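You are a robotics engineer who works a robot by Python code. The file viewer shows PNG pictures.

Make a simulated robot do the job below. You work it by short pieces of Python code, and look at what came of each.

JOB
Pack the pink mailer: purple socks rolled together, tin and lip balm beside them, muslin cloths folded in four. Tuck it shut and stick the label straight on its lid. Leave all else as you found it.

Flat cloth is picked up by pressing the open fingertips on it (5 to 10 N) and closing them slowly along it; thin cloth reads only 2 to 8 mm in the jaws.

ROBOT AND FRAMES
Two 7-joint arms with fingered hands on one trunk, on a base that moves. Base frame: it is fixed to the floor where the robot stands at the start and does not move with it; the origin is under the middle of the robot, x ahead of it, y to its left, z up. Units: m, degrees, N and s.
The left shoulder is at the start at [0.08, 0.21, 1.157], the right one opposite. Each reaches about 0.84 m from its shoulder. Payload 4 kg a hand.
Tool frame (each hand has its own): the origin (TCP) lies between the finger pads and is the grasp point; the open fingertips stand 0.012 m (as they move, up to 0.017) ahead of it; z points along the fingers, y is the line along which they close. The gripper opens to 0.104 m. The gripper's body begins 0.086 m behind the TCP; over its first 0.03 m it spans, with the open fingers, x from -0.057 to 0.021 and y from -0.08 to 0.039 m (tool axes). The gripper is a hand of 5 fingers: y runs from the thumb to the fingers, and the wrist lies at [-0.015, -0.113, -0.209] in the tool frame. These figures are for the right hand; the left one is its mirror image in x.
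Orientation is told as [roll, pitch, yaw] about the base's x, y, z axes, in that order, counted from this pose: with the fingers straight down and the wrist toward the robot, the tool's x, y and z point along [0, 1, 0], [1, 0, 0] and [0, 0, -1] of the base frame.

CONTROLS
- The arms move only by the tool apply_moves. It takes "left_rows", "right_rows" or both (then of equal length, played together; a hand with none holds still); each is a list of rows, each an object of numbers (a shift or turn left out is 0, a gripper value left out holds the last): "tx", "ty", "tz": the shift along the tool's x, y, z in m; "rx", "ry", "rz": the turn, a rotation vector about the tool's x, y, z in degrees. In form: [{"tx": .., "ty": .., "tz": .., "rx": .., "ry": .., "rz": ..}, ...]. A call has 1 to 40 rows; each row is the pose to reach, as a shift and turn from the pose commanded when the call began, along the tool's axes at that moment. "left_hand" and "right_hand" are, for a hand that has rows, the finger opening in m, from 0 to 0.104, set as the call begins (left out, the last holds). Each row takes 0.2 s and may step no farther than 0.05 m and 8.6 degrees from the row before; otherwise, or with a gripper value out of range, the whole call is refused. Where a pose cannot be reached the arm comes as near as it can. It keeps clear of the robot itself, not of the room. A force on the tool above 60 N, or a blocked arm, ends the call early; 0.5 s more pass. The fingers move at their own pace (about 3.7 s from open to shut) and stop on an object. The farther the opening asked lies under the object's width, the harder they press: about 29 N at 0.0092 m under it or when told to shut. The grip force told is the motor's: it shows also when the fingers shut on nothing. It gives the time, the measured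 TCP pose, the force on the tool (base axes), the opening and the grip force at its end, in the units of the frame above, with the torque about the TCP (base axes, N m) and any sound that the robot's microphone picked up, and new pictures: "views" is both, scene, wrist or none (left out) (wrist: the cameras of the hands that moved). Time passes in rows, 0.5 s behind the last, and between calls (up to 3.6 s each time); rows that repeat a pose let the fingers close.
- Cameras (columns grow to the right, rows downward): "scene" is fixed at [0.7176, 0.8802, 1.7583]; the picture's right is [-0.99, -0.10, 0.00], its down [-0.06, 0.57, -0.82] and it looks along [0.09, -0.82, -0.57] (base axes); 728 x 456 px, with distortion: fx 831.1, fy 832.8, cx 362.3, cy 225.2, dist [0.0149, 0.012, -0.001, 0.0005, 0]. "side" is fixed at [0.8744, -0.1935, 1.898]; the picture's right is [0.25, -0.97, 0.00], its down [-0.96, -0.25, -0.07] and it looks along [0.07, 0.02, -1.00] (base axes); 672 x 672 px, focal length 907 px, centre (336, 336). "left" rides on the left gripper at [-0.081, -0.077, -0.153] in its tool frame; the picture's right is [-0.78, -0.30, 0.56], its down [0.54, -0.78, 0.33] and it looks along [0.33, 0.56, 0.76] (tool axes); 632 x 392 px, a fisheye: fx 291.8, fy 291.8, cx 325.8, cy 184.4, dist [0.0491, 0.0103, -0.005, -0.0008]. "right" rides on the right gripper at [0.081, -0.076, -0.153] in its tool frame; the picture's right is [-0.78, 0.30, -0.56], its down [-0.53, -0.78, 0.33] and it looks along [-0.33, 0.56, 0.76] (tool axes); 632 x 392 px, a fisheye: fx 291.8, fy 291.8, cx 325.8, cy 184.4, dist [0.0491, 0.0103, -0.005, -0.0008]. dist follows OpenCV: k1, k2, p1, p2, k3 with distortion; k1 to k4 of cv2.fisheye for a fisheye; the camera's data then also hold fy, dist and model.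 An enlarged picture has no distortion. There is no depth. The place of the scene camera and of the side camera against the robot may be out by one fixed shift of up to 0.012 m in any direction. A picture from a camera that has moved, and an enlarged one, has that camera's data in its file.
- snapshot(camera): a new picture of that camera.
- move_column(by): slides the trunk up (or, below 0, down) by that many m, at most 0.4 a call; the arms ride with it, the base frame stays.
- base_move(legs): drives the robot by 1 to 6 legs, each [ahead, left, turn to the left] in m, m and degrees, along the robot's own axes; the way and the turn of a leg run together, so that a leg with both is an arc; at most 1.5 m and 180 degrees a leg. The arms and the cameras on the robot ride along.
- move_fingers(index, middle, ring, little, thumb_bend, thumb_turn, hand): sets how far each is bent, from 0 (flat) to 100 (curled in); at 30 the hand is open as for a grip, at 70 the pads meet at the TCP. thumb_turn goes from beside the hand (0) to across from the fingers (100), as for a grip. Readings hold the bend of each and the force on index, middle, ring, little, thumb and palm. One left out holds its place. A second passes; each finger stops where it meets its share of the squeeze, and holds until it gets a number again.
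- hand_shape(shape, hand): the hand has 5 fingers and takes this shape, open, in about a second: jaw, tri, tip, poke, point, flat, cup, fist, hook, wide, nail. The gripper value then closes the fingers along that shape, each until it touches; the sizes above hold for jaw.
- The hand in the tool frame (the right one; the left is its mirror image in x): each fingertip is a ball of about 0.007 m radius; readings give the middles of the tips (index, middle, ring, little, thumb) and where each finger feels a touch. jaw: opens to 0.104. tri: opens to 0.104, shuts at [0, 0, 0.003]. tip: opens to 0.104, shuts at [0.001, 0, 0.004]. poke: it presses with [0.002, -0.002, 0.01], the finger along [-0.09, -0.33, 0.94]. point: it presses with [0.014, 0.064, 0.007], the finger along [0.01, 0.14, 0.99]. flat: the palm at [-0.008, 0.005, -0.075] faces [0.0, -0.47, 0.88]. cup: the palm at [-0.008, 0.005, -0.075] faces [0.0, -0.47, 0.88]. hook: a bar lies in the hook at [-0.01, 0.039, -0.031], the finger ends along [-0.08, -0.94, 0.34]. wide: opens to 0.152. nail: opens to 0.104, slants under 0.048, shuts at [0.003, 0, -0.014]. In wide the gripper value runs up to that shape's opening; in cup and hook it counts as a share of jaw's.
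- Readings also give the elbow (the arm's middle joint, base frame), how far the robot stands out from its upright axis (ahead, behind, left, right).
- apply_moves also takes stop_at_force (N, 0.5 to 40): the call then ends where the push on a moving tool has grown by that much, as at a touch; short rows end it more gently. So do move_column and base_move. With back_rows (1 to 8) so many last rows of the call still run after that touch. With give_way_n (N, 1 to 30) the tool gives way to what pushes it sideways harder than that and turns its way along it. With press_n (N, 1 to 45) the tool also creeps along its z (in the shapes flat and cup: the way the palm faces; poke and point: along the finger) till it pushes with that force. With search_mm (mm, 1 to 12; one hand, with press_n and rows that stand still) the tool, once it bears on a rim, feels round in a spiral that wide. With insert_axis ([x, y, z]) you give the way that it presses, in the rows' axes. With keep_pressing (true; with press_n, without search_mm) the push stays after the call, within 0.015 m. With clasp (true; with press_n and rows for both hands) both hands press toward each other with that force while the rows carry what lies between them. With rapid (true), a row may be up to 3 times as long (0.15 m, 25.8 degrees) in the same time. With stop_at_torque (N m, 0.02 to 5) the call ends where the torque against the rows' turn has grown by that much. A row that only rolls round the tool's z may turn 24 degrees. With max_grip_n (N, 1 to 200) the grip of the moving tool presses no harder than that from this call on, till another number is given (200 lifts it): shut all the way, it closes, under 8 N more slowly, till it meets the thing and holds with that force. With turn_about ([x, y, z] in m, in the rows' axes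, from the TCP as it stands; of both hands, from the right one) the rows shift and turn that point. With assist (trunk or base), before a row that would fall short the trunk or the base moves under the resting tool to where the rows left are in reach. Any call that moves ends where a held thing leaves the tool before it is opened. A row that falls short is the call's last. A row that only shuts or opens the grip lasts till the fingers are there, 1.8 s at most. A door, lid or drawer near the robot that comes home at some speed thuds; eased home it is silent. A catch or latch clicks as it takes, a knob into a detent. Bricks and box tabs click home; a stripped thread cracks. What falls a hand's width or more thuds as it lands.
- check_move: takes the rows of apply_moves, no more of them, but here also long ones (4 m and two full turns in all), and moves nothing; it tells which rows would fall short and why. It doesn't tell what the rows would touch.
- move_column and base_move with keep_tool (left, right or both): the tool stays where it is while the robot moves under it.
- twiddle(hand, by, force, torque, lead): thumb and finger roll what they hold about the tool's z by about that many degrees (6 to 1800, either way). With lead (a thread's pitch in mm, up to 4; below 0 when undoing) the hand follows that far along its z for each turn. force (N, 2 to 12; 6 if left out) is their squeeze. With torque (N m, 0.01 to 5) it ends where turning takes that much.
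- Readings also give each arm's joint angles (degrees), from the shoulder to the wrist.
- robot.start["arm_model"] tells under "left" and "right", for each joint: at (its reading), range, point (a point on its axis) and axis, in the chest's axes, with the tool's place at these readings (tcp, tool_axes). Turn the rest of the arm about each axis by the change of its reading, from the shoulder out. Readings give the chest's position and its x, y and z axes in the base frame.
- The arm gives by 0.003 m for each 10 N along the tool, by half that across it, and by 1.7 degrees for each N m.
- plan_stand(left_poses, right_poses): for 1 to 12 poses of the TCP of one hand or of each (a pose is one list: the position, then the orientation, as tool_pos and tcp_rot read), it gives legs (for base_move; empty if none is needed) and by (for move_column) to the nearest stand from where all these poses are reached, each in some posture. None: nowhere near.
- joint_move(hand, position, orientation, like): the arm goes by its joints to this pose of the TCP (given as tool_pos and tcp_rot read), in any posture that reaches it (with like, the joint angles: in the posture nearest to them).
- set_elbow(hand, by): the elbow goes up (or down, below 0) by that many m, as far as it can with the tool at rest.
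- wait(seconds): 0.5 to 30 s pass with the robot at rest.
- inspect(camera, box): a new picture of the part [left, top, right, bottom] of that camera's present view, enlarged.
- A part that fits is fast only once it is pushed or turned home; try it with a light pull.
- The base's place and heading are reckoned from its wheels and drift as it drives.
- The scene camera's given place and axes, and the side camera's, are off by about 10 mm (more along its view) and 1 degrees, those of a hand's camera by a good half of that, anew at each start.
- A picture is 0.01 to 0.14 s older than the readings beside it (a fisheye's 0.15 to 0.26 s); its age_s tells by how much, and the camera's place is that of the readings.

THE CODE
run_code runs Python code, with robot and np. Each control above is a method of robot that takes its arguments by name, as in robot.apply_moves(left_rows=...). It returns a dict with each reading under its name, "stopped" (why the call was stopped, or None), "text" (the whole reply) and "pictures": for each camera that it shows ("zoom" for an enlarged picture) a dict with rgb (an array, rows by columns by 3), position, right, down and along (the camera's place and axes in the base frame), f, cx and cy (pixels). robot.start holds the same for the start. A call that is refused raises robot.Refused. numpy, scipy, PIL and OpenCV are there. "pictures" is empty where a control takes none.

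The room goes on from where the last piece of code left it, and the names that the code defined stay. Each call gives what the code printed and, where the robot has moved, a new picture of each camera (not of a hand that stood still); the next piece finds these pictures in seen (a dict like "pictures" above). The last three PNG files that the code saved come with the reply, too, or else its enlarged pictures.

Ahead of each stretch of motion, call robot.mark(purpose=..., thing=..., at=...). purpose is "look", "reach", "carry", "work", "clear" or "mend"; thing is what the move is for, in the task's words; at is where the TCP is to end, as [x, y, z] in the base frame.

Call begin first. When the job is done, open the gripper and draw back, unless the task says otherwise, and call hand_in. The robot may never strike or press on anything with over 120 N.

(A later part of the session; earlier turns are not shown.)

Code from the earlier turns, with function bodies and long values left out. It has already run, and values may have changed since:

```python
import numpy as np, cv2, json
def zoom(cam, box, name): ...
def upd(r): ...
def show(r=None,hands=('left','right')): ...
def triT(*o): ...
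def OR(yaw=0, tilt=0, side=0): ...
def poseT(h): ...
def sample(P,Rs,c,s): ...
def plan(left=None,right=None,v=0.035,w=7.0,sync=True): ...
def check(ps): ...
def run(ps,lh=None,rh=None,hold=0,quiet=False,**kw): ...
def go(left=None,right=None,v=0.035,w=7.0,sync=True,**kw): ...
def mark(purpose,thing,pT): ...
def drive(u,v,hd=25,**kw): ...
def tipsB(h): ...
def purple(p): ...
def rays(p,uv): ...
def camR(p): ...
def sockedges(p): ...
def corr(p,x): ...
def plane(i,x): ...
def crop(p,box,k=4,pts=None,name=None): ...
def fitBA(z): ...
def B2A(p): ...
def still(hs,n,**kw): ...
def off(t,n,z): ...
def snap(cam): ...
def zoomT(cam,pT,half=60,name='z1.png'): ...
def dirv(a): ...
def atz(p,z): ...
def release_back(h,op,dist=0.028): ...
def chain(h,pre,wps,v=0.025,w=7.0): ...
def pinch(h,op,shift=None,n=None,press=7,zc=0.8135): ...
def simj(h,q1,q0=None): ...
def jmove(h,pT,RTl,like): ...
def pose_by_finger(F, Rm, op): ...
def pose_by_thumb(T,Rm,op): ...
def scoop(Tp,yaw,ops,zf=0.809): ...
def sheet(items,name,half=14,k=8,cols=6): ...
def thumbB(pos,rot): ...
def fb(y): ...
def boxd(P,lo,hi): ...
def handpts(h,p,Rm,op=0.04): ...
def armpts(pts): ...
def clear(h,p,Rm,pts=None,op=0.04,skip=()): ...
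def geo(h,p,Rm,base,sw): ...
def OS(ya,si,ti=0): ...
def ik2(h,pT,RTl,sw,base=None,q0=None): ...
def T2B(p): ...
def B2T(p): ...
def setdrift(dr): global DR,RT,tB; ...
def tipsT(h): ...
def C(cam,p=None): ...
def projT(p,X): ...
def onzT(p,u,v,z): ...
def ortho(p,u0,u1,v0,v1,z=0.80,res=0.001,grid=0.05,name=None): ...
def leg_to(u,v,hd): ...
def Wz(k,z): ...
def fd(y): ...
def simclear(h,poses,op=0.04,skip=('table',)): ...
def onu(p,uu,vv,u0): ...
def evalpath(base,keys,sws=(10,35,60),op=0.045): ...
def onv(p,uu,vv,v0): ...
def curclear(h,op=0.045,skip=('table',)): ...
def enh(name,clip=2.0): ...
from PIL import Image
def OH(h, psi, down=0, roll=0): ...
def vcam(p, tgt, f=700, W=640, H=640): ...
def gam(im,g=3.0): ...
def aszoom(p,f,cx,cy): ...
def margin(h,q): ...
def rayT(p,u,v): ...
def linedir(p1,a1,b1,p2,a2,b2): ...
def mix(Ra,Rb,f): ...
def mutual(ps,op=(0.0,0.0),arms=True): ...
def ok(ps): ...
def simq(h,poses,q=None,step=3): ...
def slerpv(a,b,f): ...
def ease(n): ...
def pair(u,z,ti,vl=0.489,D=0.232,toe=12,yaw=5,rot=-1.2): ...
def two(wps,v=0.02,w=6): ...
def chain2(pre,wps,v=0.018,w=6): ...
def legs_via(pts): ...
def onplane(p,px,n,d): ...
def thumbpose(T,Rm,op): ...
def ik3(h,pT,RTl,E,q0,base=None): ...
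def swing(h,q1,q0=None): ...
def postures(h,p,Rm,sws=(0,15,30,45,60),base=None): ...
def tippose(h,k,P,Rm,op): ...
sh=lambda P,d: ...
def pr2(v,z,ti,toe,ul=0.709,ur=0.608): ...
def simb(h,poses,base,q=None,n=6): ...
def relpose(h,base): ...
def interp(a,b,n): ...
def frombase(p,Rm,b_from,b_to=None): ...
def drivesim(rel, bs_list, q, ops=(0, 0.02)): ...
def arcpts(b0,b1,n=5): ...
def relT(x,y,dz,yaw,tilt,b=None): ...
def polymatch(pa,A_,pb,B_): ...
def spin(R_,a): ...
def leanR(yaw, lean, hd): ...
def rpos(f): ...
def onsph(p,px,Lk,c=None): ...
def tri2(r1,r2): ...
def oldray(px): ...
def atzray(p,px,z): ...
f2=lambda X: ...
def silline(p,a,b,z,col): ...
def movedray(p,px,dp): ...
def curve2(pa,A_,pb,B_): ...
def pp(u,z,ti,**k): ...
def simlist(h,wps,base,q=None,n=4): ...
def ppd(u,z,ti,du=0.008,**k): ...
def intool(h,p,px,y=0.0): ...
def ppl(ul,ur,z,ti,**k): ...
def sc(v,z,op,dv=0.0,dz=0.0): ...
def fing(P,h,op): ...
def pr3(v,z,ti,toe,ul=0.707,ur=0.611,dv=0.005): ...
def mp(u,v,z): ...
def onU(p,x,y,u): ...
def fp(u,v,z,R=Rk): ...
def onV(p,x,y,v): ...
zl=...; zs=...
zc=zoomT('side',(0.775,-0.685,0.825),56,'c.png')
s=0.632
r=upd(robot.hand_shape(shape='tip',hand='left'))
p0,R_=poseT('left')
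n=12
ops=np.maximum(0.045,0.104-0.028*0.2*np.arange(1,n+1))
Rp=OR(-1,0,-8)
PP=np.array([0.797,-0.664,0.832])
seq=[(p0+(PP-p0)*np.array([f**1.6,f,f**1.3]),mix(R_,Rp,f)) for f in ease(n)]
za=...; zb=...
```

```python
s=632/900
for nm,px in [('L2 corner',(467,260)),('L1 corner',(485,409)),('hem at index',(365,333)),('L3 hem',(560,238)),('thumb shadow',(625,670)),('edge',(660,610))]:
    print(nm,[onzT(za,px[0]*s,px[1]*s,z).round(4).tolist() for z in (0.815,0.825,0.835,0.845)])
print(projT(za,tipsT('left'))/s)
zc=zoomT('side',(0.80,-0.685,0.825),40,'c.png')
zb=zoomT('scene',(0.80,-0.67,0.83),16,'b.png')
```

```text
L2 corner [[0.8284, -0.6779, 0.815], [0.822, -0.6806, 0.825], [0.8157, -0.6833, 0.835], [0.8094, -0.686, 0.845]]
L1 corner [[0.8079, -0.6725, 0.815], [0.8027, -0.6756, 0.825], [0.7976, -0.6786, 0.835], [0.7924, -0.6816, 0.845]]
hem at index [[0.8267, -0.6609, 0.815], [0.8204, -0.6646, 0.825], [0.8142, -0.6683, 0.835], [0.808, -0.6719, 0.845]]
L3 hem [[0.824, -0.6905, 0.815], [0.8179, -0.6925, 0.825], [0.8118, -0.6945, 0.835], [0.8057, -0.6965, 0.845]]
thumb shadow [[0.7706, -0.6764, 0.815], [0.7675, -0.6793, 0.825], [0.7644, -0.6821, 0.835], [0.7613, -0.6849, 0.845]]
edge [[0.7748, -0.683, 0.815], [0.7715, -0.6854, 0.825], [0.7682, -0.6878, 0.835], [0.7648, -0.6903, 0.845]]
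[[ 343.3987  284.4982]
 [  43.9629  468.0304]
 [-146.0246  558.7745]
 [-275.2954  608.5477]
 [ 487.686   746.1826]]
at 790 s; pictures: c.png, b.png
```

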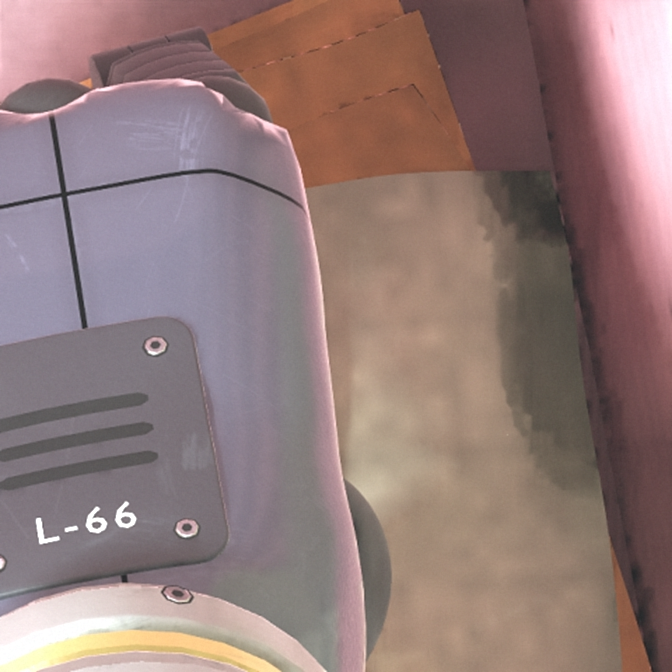

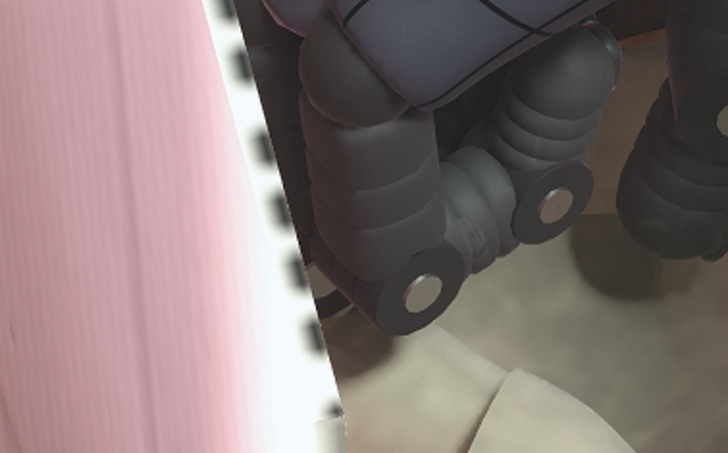

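```python
run({'left':[(PP,Rp)]*3},lh=0.061)
print(tipsT('left').round(4))
za=C('left',zoom('left',[250,150,400,300],'a.png')); im=gam(cv2.GaussianBlur(za['rgb'],(0,0),1.0),0.55); Image.fromarray(im).resize((900,900),Image.LANCZOS).save('a.png')
```

```text
t 790.9 stopped: None
  left T [ 0.7972 -0.6633  0.8323] rot [-8.4, -0.1, 24.5] F [-1.0, 0.2, -0.6] open 0.0587 grip 0.1 ff [0.1, 0.0, 0.1, 0.0, 0.0, 0.0] elbowT [ 0.6328 -0.3183  1.033 ] q [-24.8, 49.8, -30.1, 41.5, -13.7, -74.1, 87.2]
  base T [ 0.3284 -0.2605] -9.6 chest z 1.24
    ["left joints allow a turn about the tool's z of: [130.0, -30.0]"]
[[ 0.8358 -0.6649  0.8279]
 [ 0.7934 -0.6476  0.8769]
 [ 0.7908 -0.6305  0.8837]
 [ 0.7903 -0.6192  0.888 ]
 [ 0.7595 -0.6625  0.8285]]
at 791 s; pictures: scene, left, side, a.png
```

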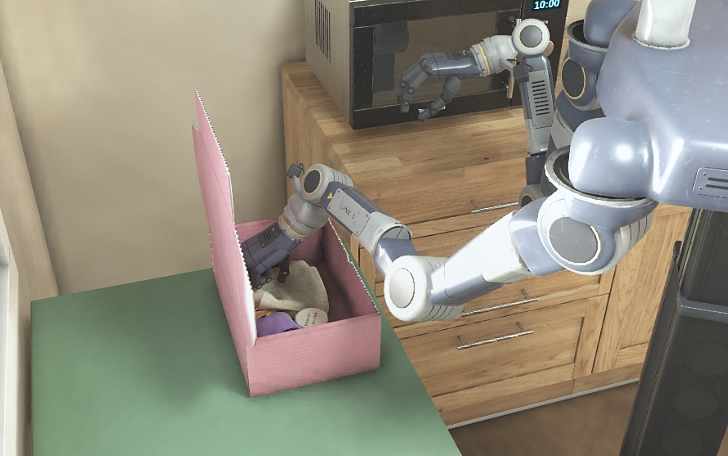

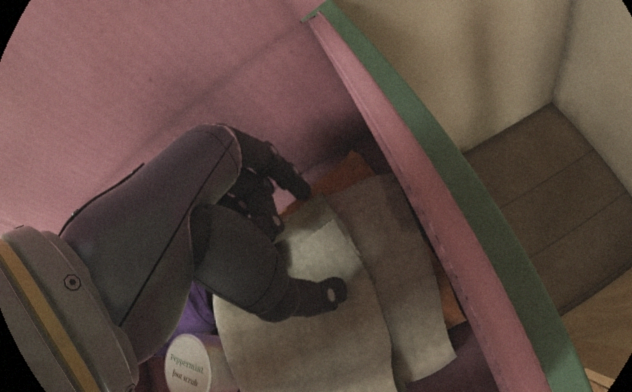

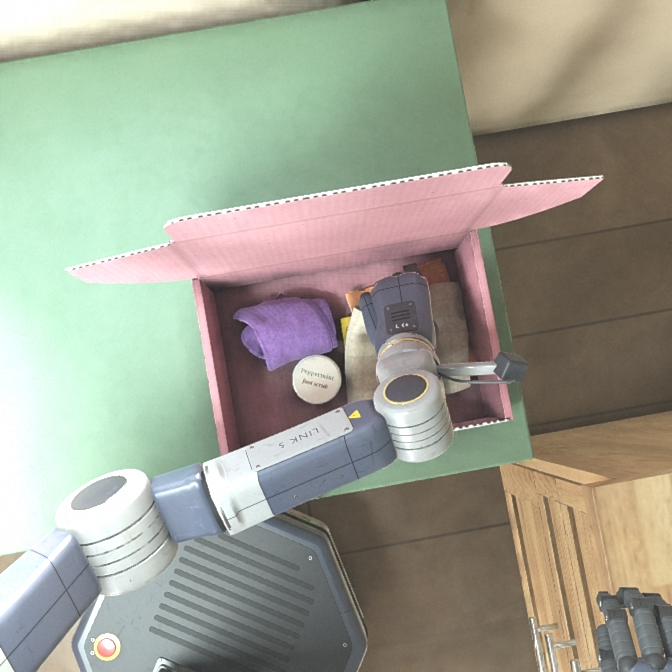

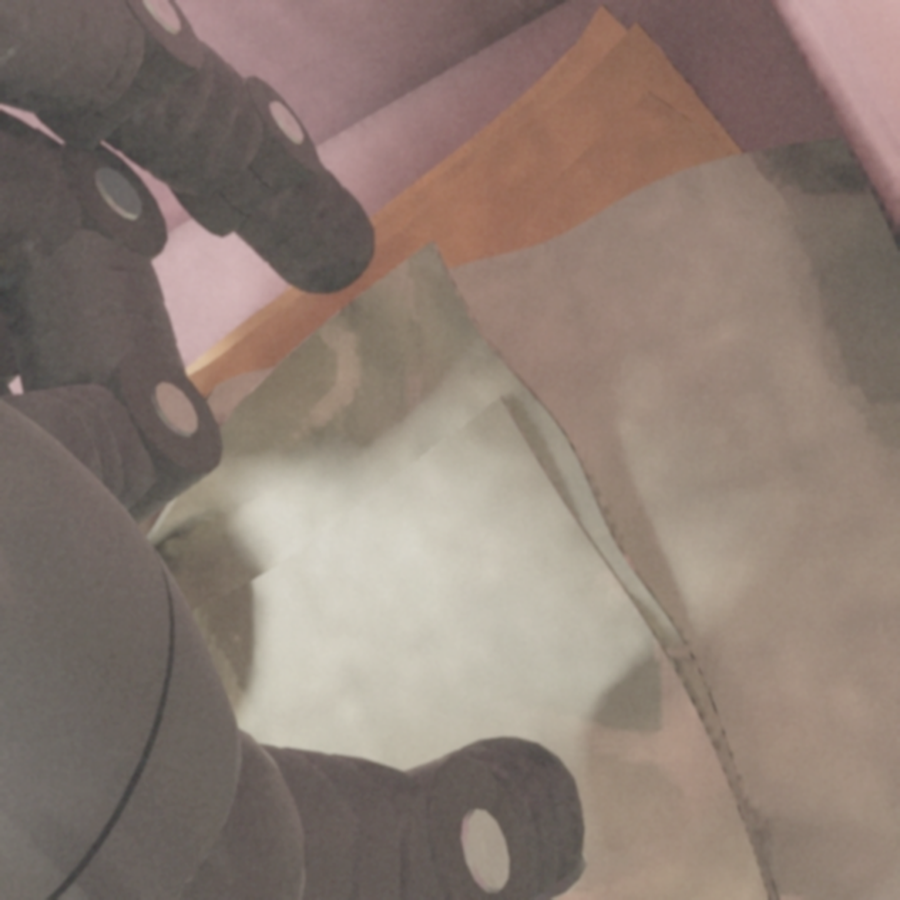

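```python
print(projT(za,np.array([[0.812,-0.6732,0.8457],[0.797,-0.6755,0.833],[0.8205,-0.7241,0.8073]]))/s)
for nm,px in [('L2 corner',(434,243)),('L1 corner',(505,393)),('hem at index',(345,308))]:
    print(nm,[onzT(za,px[0]*s,px[1]*s,z).round(4).tolist() for z in (0.825,0.835,0.845)])
```

```text
[[371.5915 294.5683]
 [480.2903 431.5139]
 [829.7765 155.1176]]
L2 corner [[0.8275, -0.6762, 0.825], [0.8209, -0.6791, 0.835], [0.8142, -0.6819, 0.845]]
L1 corner [[0.8039, -0.6776, 0.825], [0.7987, -0.6804, 0.835], [0.7935, -0.6832, 0.845]]
hem at index [[0.8258, -0.662, 0.825], [0.8192, -0.6657, 0.835], [0.8127, -0.6694, 0.845]]
at 791 s; pictures: none, as the robot has not moved
```

```python
n=11
seq=[(np.array([0.797-0.013*max(0,(i-1))/(n-2),-0.6655,0.832-0.003*min(1,(i+1)/1.5)]),Rp) for i in range(n)]
if ok({'left':seq}):
    run({'left':seq},lh=0.0,hold=2,max_grip_n=10)
print(tipsT('left').round(4))
za=C('left',zoom('left',[250,150,400,300],'a.png')); im=gam(cv2.GaussianBlur(za['rgb'],(0,0),1.0),0.55); Image.fromarray(im).resize((900,900),Image.LANCZOS).save('a.png')
zb=zoomT('scene',(0.78,-0.655,0.83),30,'b.png')
```

```text
t 793.9 stopped: None
  left T [ 0.7846 -0.6656  0.829 ] rot [-7.9, -0.3, 24.0] F [-0.5, -0.1, 0.5] open 0.0 grip 9.6 ff [0.1, 0.1, 0.0, 0.0, 0.0, 0.0] elbowT [ 0.6275 -0.3202  1.032 ] q [-26.2, 49.5, -30.3, 41.4, -14.0, -74.8, 88.0]
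  base T [ 0.3284 -0.2605] -9.6 chest z 1.24
    ["left joints allow a turn about the tool's z of: [130.0, -30.0]"]
[[ 0.7882 -0.6685  0.8254]
 [ 0.7808 -0.6502  0.8737]
 [ 0.7783 -0.6332  0.8806]
 [ 0.7779 -0.6219  0.885 ]
 [ 0.7727 -0.6656  0.8241]]
at 794 s; pictures: scene, left, side, a.png, b.png
```

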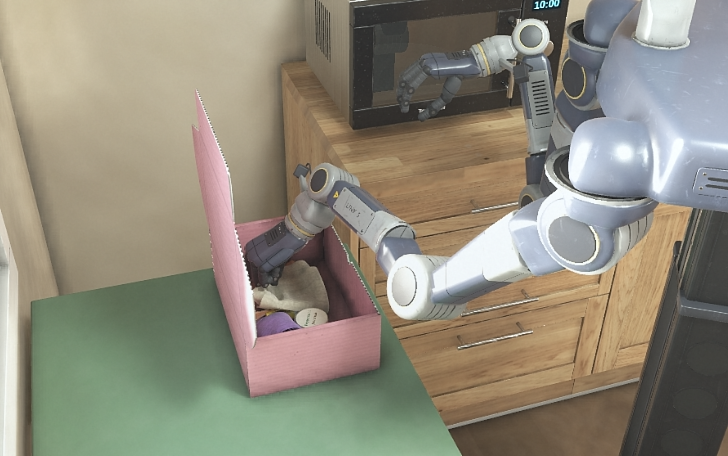

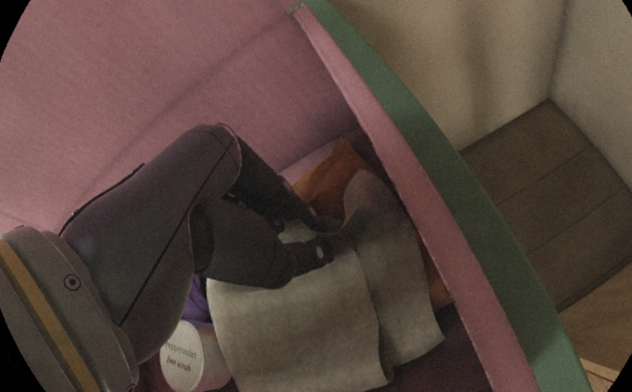

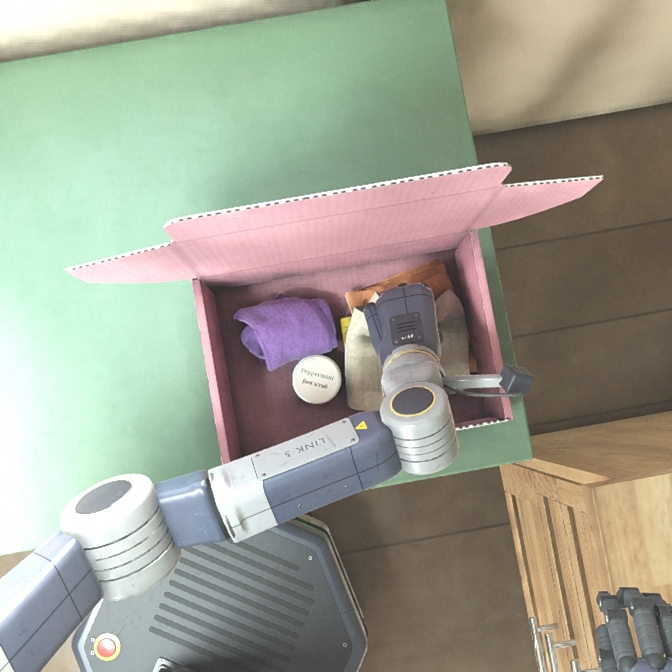

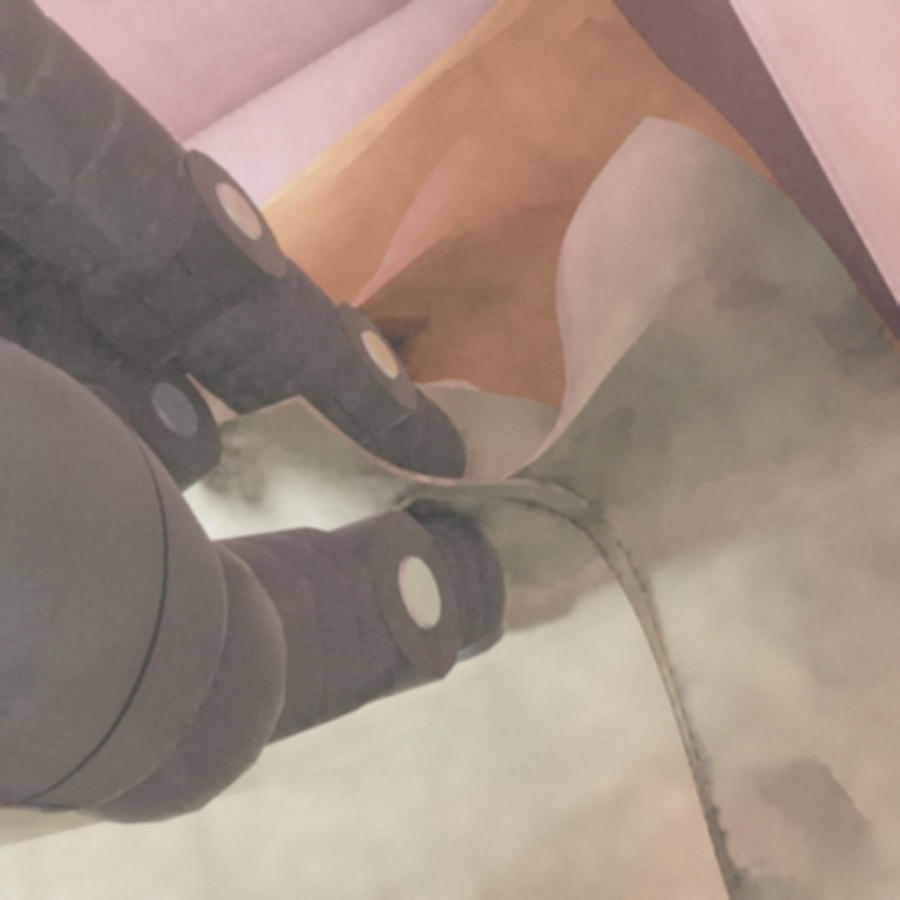

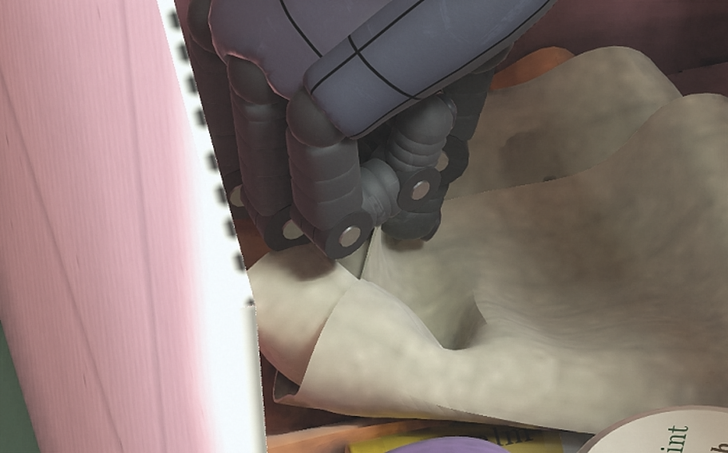

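```python
ps=plan(left=[((0.787,-0.668,0.850),OR(-1,0,-10))],v=0.006)
if ok(ps): run(ps)
za=C('left',zoom('left',[250,150,430,330],'a.png')); im=gam(cv2.GaussianBlur(za['rgb'],(0,0),1.0),0.55); Image.fromarray(im).resize((900,900),Image.LANCZOS).save('a.png')
zb=zoomT('scene',(0.77,-0.645,0.83),36,'b.png')
```

```text
t 795.3 stopped: None
  left T [ 0.7873 -0.6686  0.8502] rot [-9.9, 0.0, 24.0] F [-2.2, 0.7, -1.7] open 0.0 grip 9.8 ff [0.0, 0.0, 0.0, 0.1, 0.0, 0.0] elbowT [ 0.6314 -0.3165  1.031 ] q [-24.9, 49.3, -29.6, 45.8, -13.6, -76.4, 86.7]
  base T [ 0.3284 -0.2605] -9.6 chest z 1.24
    ["left joints allow a turn about the tool's z of: [130.0, -30.0]"]
at 795 s; pictures: scene, left, side, a.png, b.png
```

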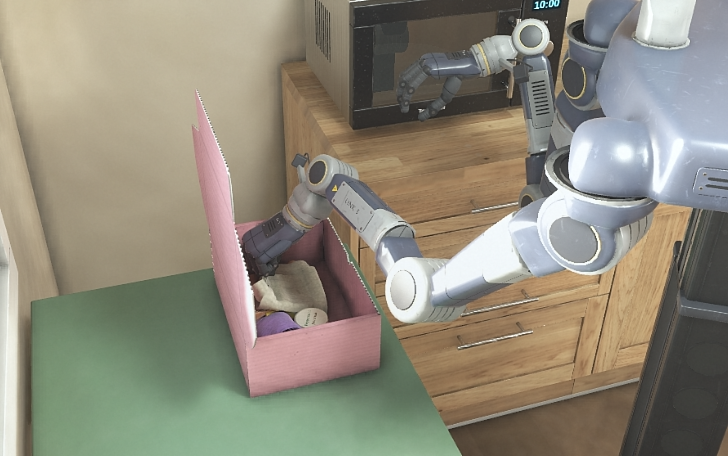

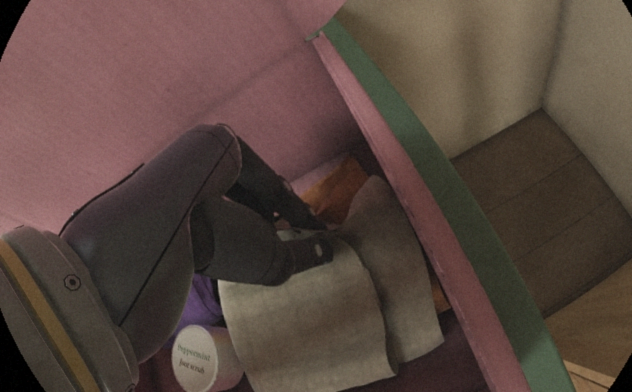

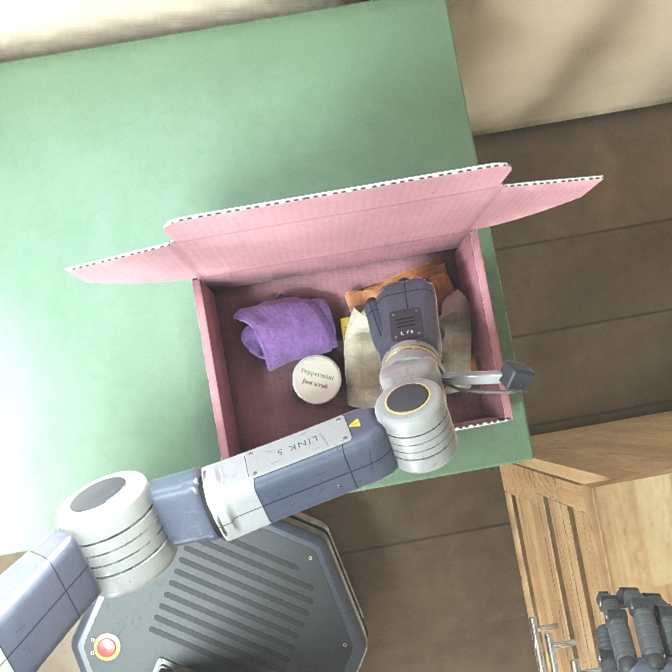

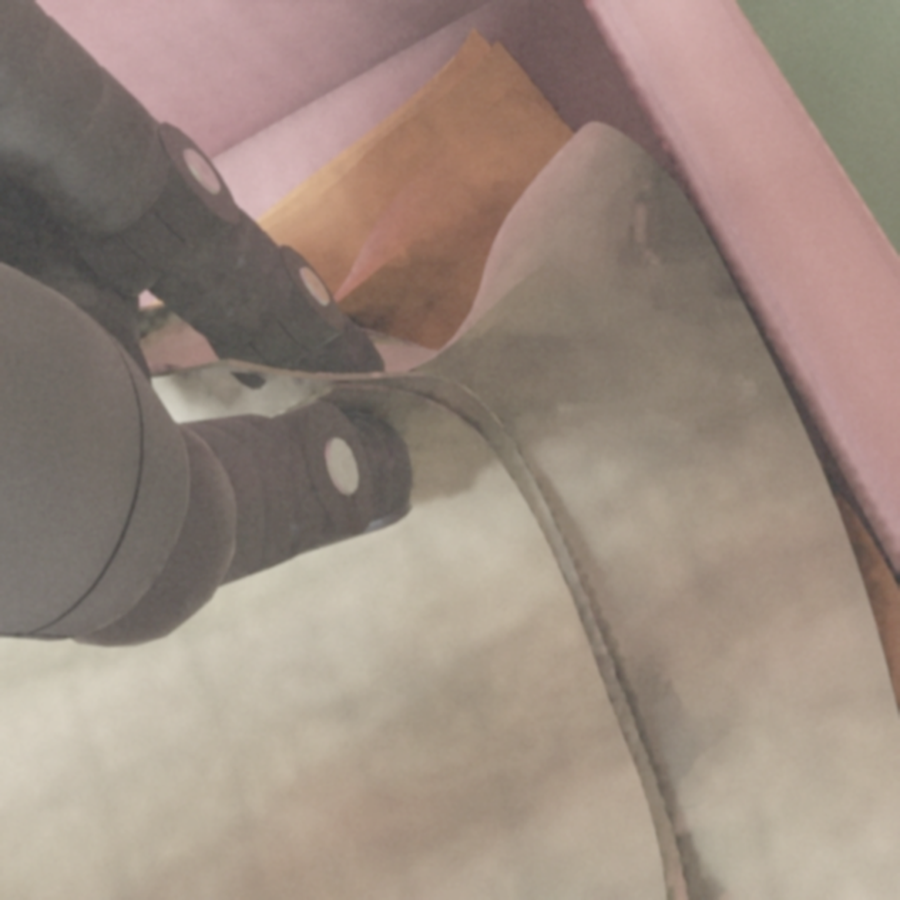

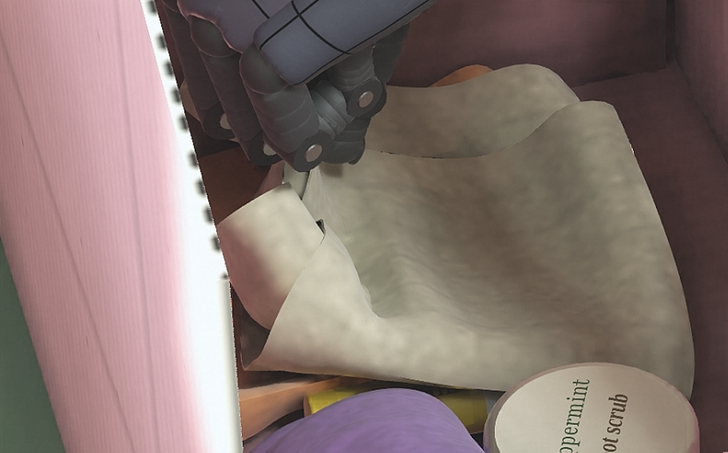

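```python
Rp=OR(-1,0,-9)
seq=[(np.array([0.785,-0.667,z]),Rp) for z in (0.845,0.840,0.838,0.838)]
if ok({'left':seq}): run({'left':seq},lh=0.016)
print(tipsT('left').round(4))
za=C('left',zoom('left',[250,150,430,330],'a.png')); im=gam(cv2.GaussianBlur(za['rgb'],(0,0),1.0),0.55); Image.fromarray(im).resize((900,900),Image.LANCZOS).save('a.png')
zb=zoomT('scene',(0.77,-0.645,0.83),36,'b.png')
```

```text
t 796.4 stopped: None
  left T [ 0.784  -0.6671  0.8382] rot [-9.2, 0.4, 24.5] F [-1.0, -0.3, 0.2] open 0.0165 grip 0.0 ff [0.0, 0.0, 0.1, 0.1, 0.0, 0.0] elbowT [ 0.6283 -0.3184  1.031 ] q [-25.7, 49.2, -29.5, 43.7, -13.7, -75.7, 87.8]
  base T [ 0.3284 -0.2605] -9.6 chest z 1.24
    ["left joints allow a turn about the tool's z of: [130.0, -30.0]"]
[[ 0.798  -0.6676  0.8348]
 [ 0.7805 -0.6504  0.8844]
 [ 0.7774 -0.6333  0.8879]
 [ 0.776  -0.6208  0.8932]
 [ 0.768  -0.667   0.8355]]
at 796 s; pictures: scene, left, side, a.png, b.png
```

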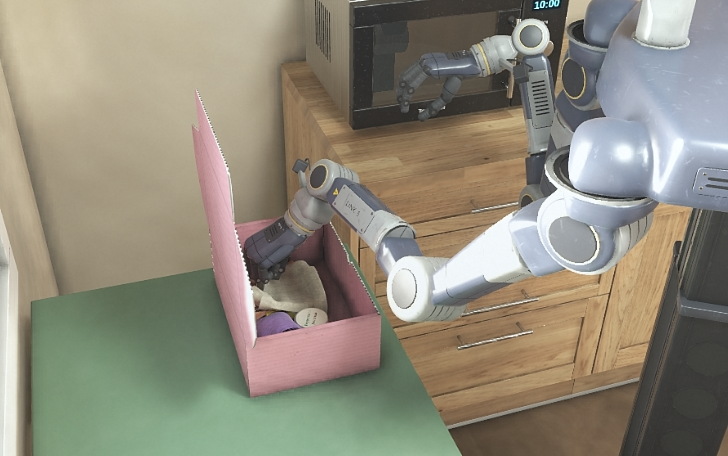

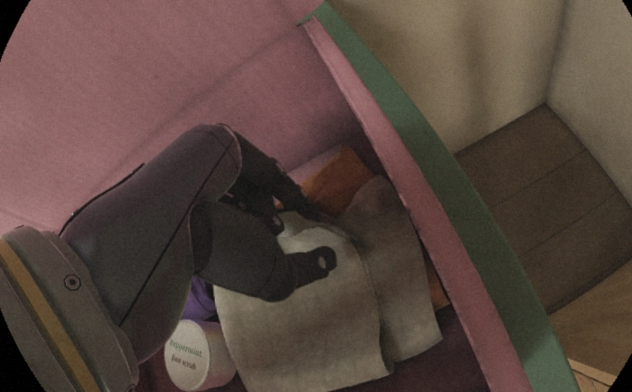

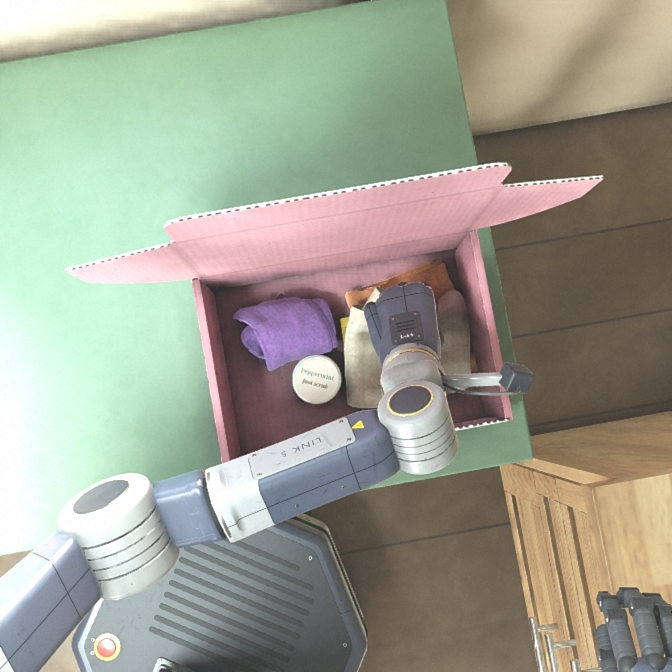

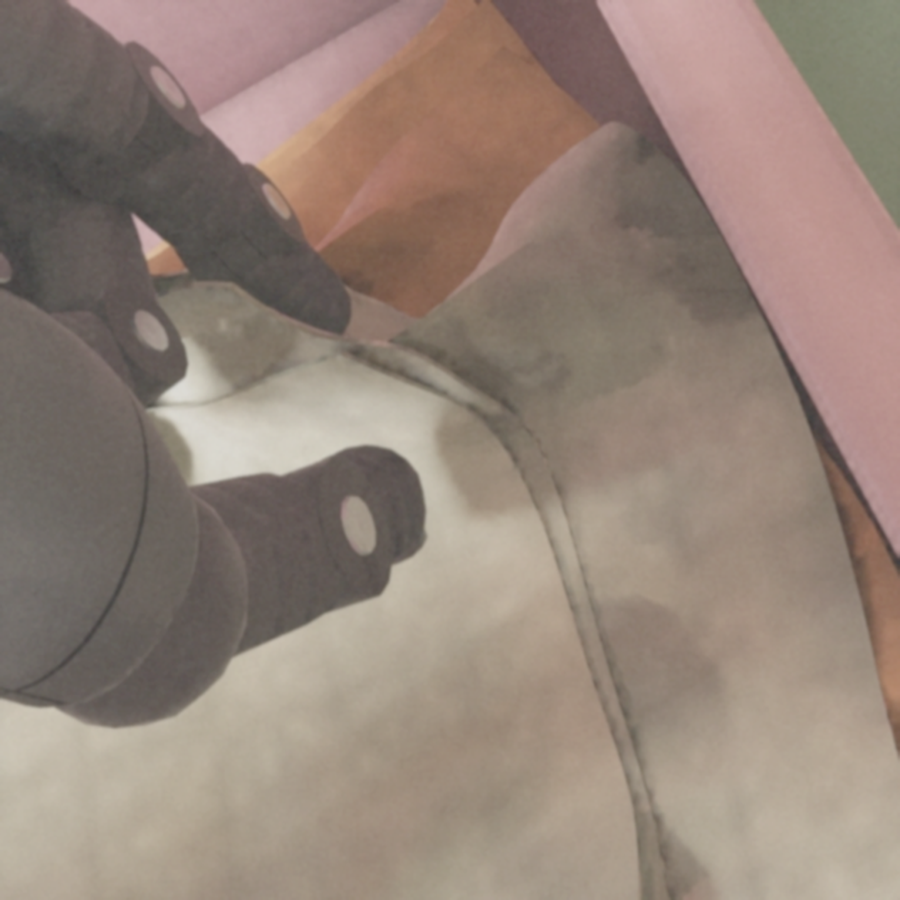

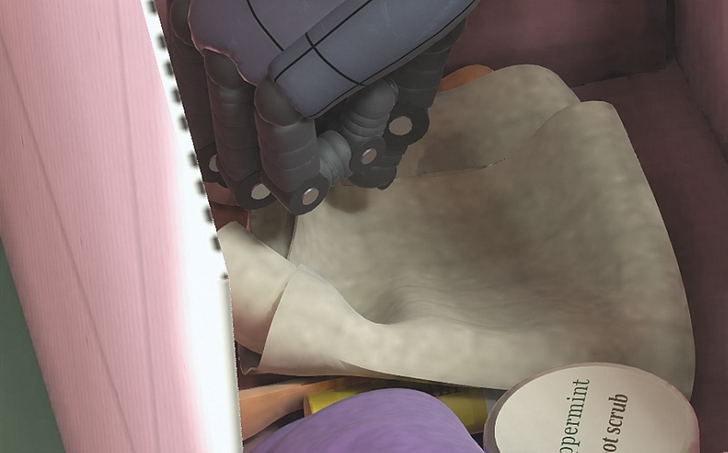

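```python
seq=[(np.array([0.785,-0.667,z]),Rp) for z in (0.839,0.840,0.841,0.841)]
if ok({'left':seq}): run({'left':seq},lh=0.036)
print(tipsT('left').round(4))
za=C('left',zoom('left',[260,170,400,310],'a.png')); im=gam(cv2.GaussianBlur(za['rgb'],(0,0),1.0),0.55); Image.fromarray(im).resize((900,900),Image.LANCZOS).save('a.png')
zb=zoomT('scene',(0.77,-0.645,0.83),36,'b.png')
```

```text
t 797.3 stopped: None
  left T [ 0.7857 -0.6668  0.8403] rot [-8.8, -0.2, 24.0] F [-1.2, 0.0, -0.5] open 0.0349 grip 0.1 ff [0.0, 0.0, 0.1, 0.1, 0.1, 0.0] elbowT [ 0.6288 -0.3175  1.031 ] q [-25.6, 49.3, -29.8, 43.9, -14.1, -75.8, 87.2]
  base T [ 0.3284 -0.2605] -9.6 chest z 1.24
    ["left joints allow a turn about the tool's z of: [130.0, -30.0]"]
[[ 0.8107 -0.6679  0.8363]
 [ 0.7813 -0.6517  0.8847]
 [ 0.7788 -0.6333  0.8902]
 [ 0.7775 -0.6208  0.8955]
 [ 0.7599 -0.6669  0.8366]]
at 797 s; pictures: scene, left, side, a.png, b.png
```

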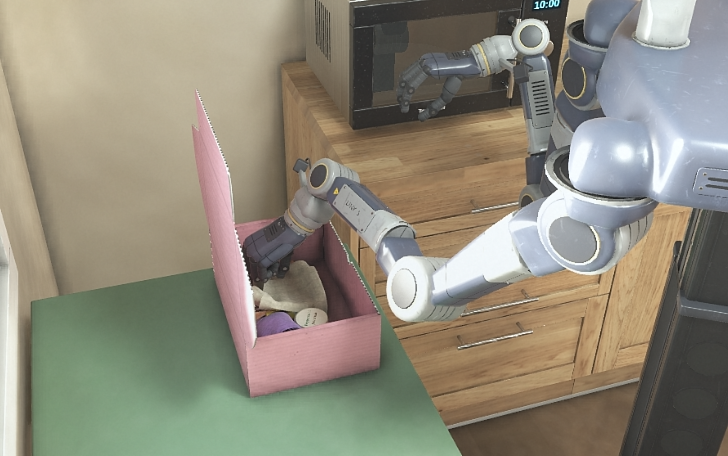

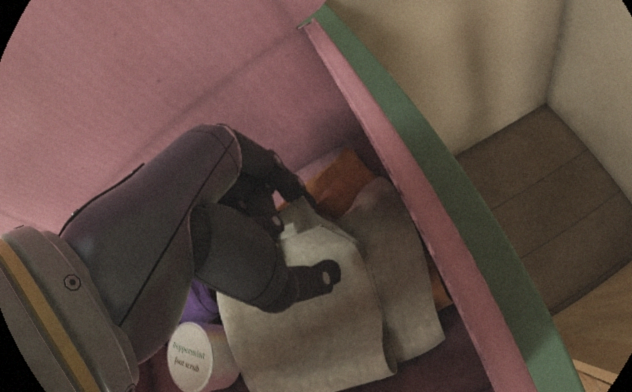

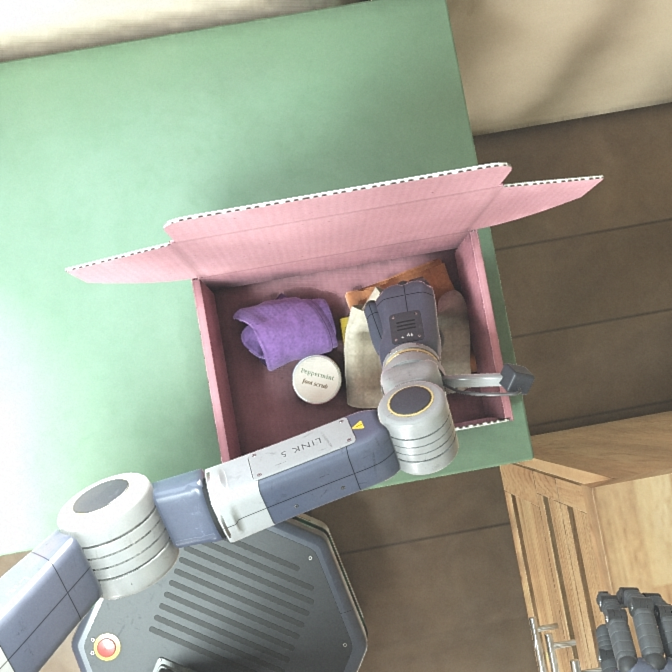

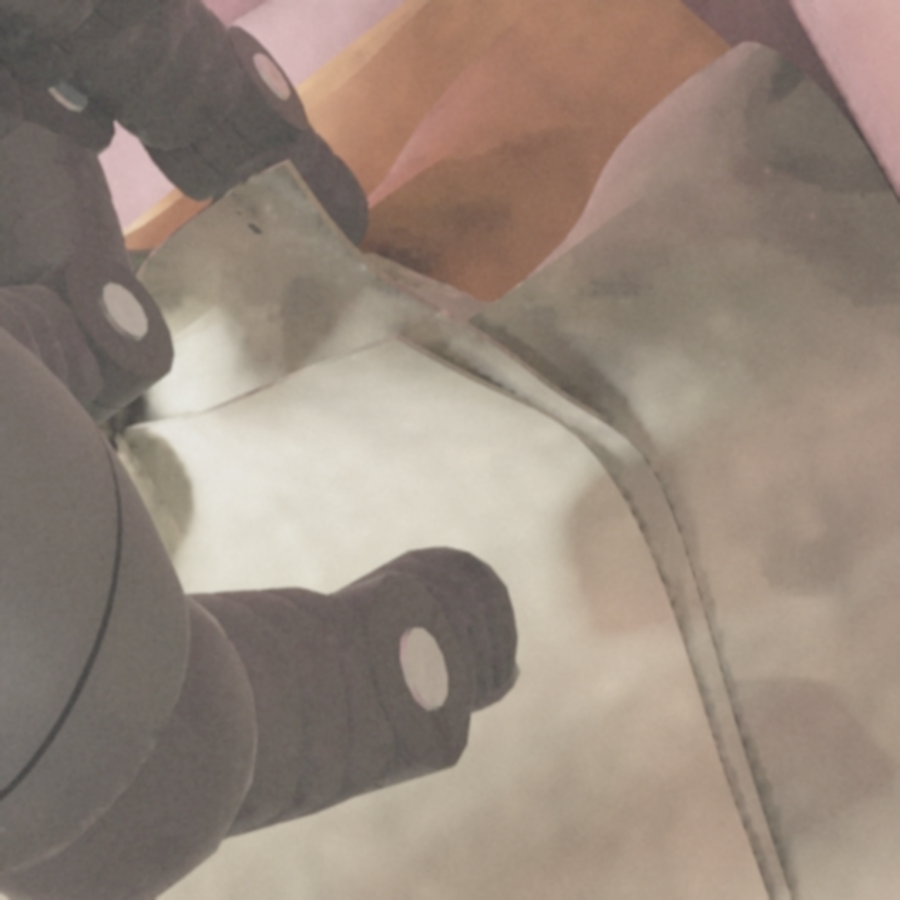

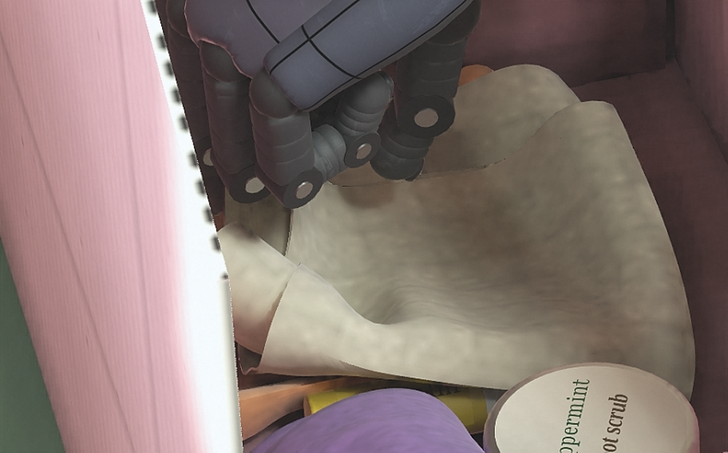

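```python
n=7
seq=[(np.array([0.785+0.0175*min(1,(i+1)/6.2),-0.667,0.841+0.002*(i+1)/n]),Rp) for i in range(n)]
print(simclear('left',seq[-2:],0.0))
if ok({'left':seq}): run({'left':seq},lh=0.0,hold=2,max_grip_n=10)
print(tipsT('left').round(4))
za=C('left',zoom('left',[260,170,400,310],'a.png')); im=gam(cv2.GaussianBlur(za['rgb'],(0,0),1.0),0.55); Image.fromarray(im).resize((900,900),Image.LANCZOS).save('a.png')
zb=zoomT('scene',(0.77,-0.645,0.83),36,'b.png')
```

```text
(0.022, 'lid', 7)
t 799.6 stopped: None
  left T [ 0.8019 -0.6668  0.8432] rot [-9.2, -0.1, 24.0] F [-2.0, 0.5, -1.0] open 0.0 grip 10.2 ff [0.1, 0.0, 0.0, 0.1, 0.0, 0.0] elbowT [ 0.635  -0.3182  1.035 ] q [-24.3, 50.3, -29.2, 42.6, -13.5, -74.1, 85.7]
  base T [ 0.3284 -0.2605] -9.6 chest z 1.24
    ["left joints allow a turn about the tool's z of: [130.0, -30.0]"]
[[ 0.8067 -0.6727  0.8384]
 [ 0.7981 -0.6496  0.8922]
 [ 0.7951 -0.6325  0.8975]
 [ 0.794  -0.6218  0.9018]
 [ 0.7935 -0.6676  0.8385]]
at 801 s; pictures: scene, left, side, a.png, b.png
```

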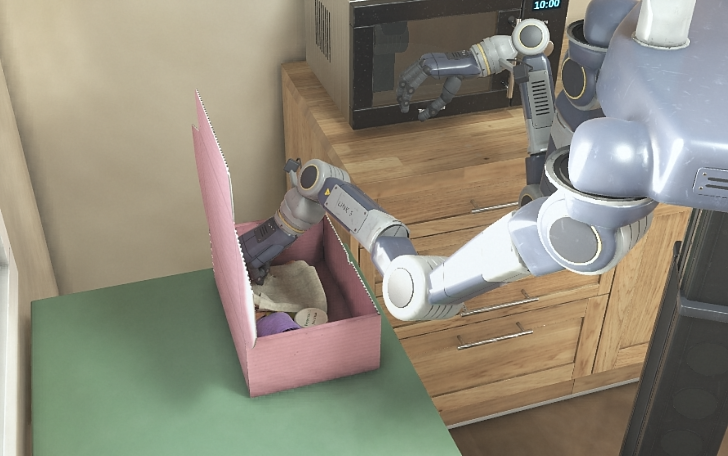

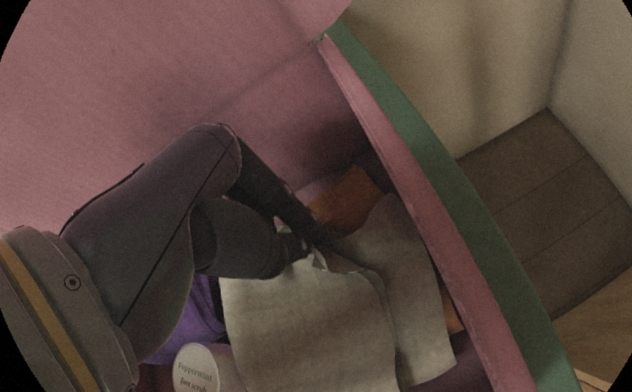

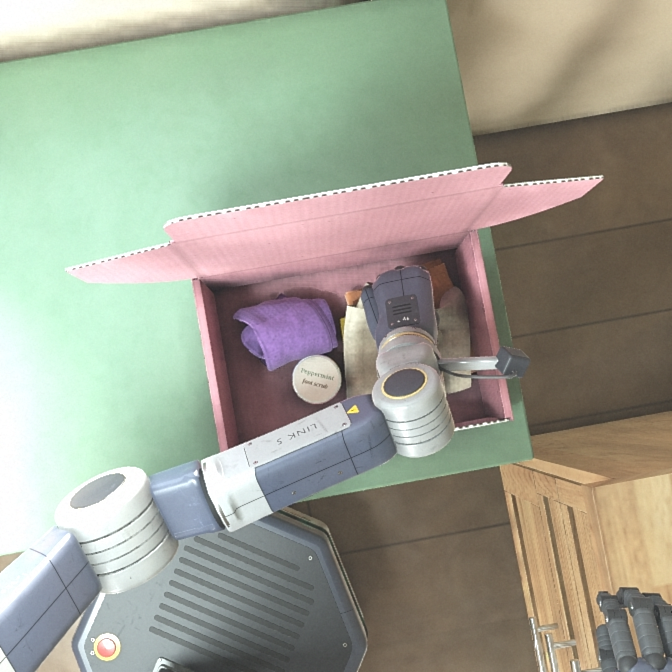

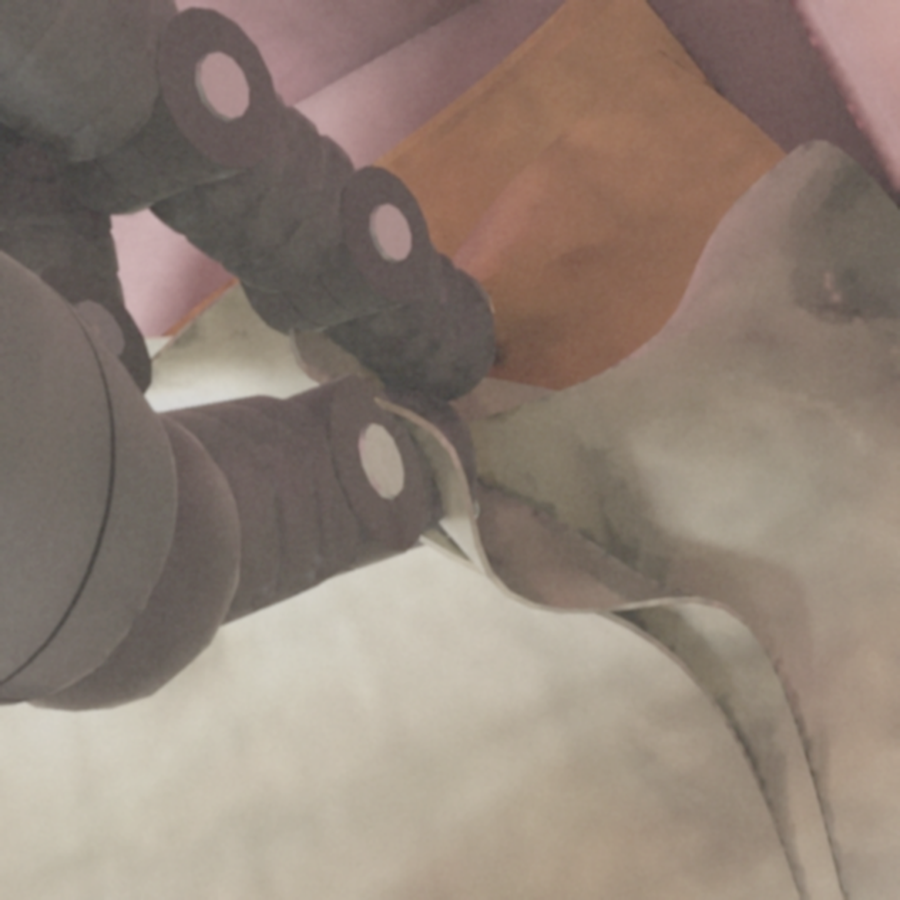

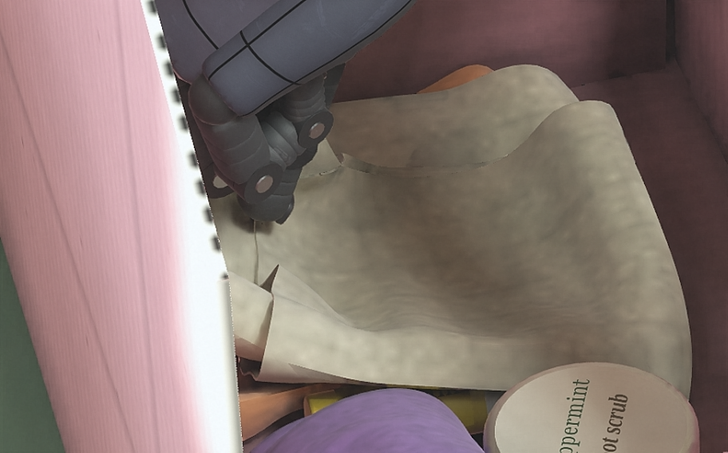

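```python
ps=plan(left=[((0.803,-0.688,0.845),OR(-1,0,-13))],v=0.005)
print(simclear('left',ps['left'],0.0),simq('left',ps['left']))
if ok(ps): run(ps)
print(tipsT('left').round(4))
za=C('left',zoom('left',[220,160,450,390],'a.png')); im=gam(cv2.GaussianBlur(za['rgb'],(0,0),1.0),0.55); Image.fromarray(im).resize((900,900),Image.LANCZOS).save('a.png')
zb=zoomT('scene',(0.77,-0.645,0.83),36,'b.png')
zt=zoomT('side',(0.75,-0.62,0.83),110,'z3.png')
```

```text
(0.018, 'wallR', 0) [[-25, 51, -29, 41, -13, -73, 86], [-26, 52, -29, 39, -13, -70, 88], [-26, 53, -29, 37, -13, -69, 89]]
t 802.1 stopped: None
  left T [ 0.8033 -0.688   0.8448] rot [-12.7, 0.3, 24.4] F [-1.8, 0.9, 0.5] open 0.0 grip 9.9 ff [0.1, 0.0, 0.0, 0.0, 0.1, 0.1] elbowT [ 0.6335 -0.3286  1.044 ] q [-25.8, 52.5, -28.4, 38.1, -13.2, -69.8, 88.5]
  base T [ 0.3284 -0.2605] -9.6 chest z 1.24
    ["left joints allow a turn about the tool's z of: [120.0, -20.0]"]
[[ 0.7997 -0.693   0.8428]
 [ 0.8011 -0.6661  0.8993]
 [ 0.7995 -0.6485  0.9027]
 [ 0.7982 -0.6362  0.9056]
 [ 0.8032 -0.6781  0.8401]]
at 802 s; pictures: scene, left, side, a.png, b.png, z3.png
```

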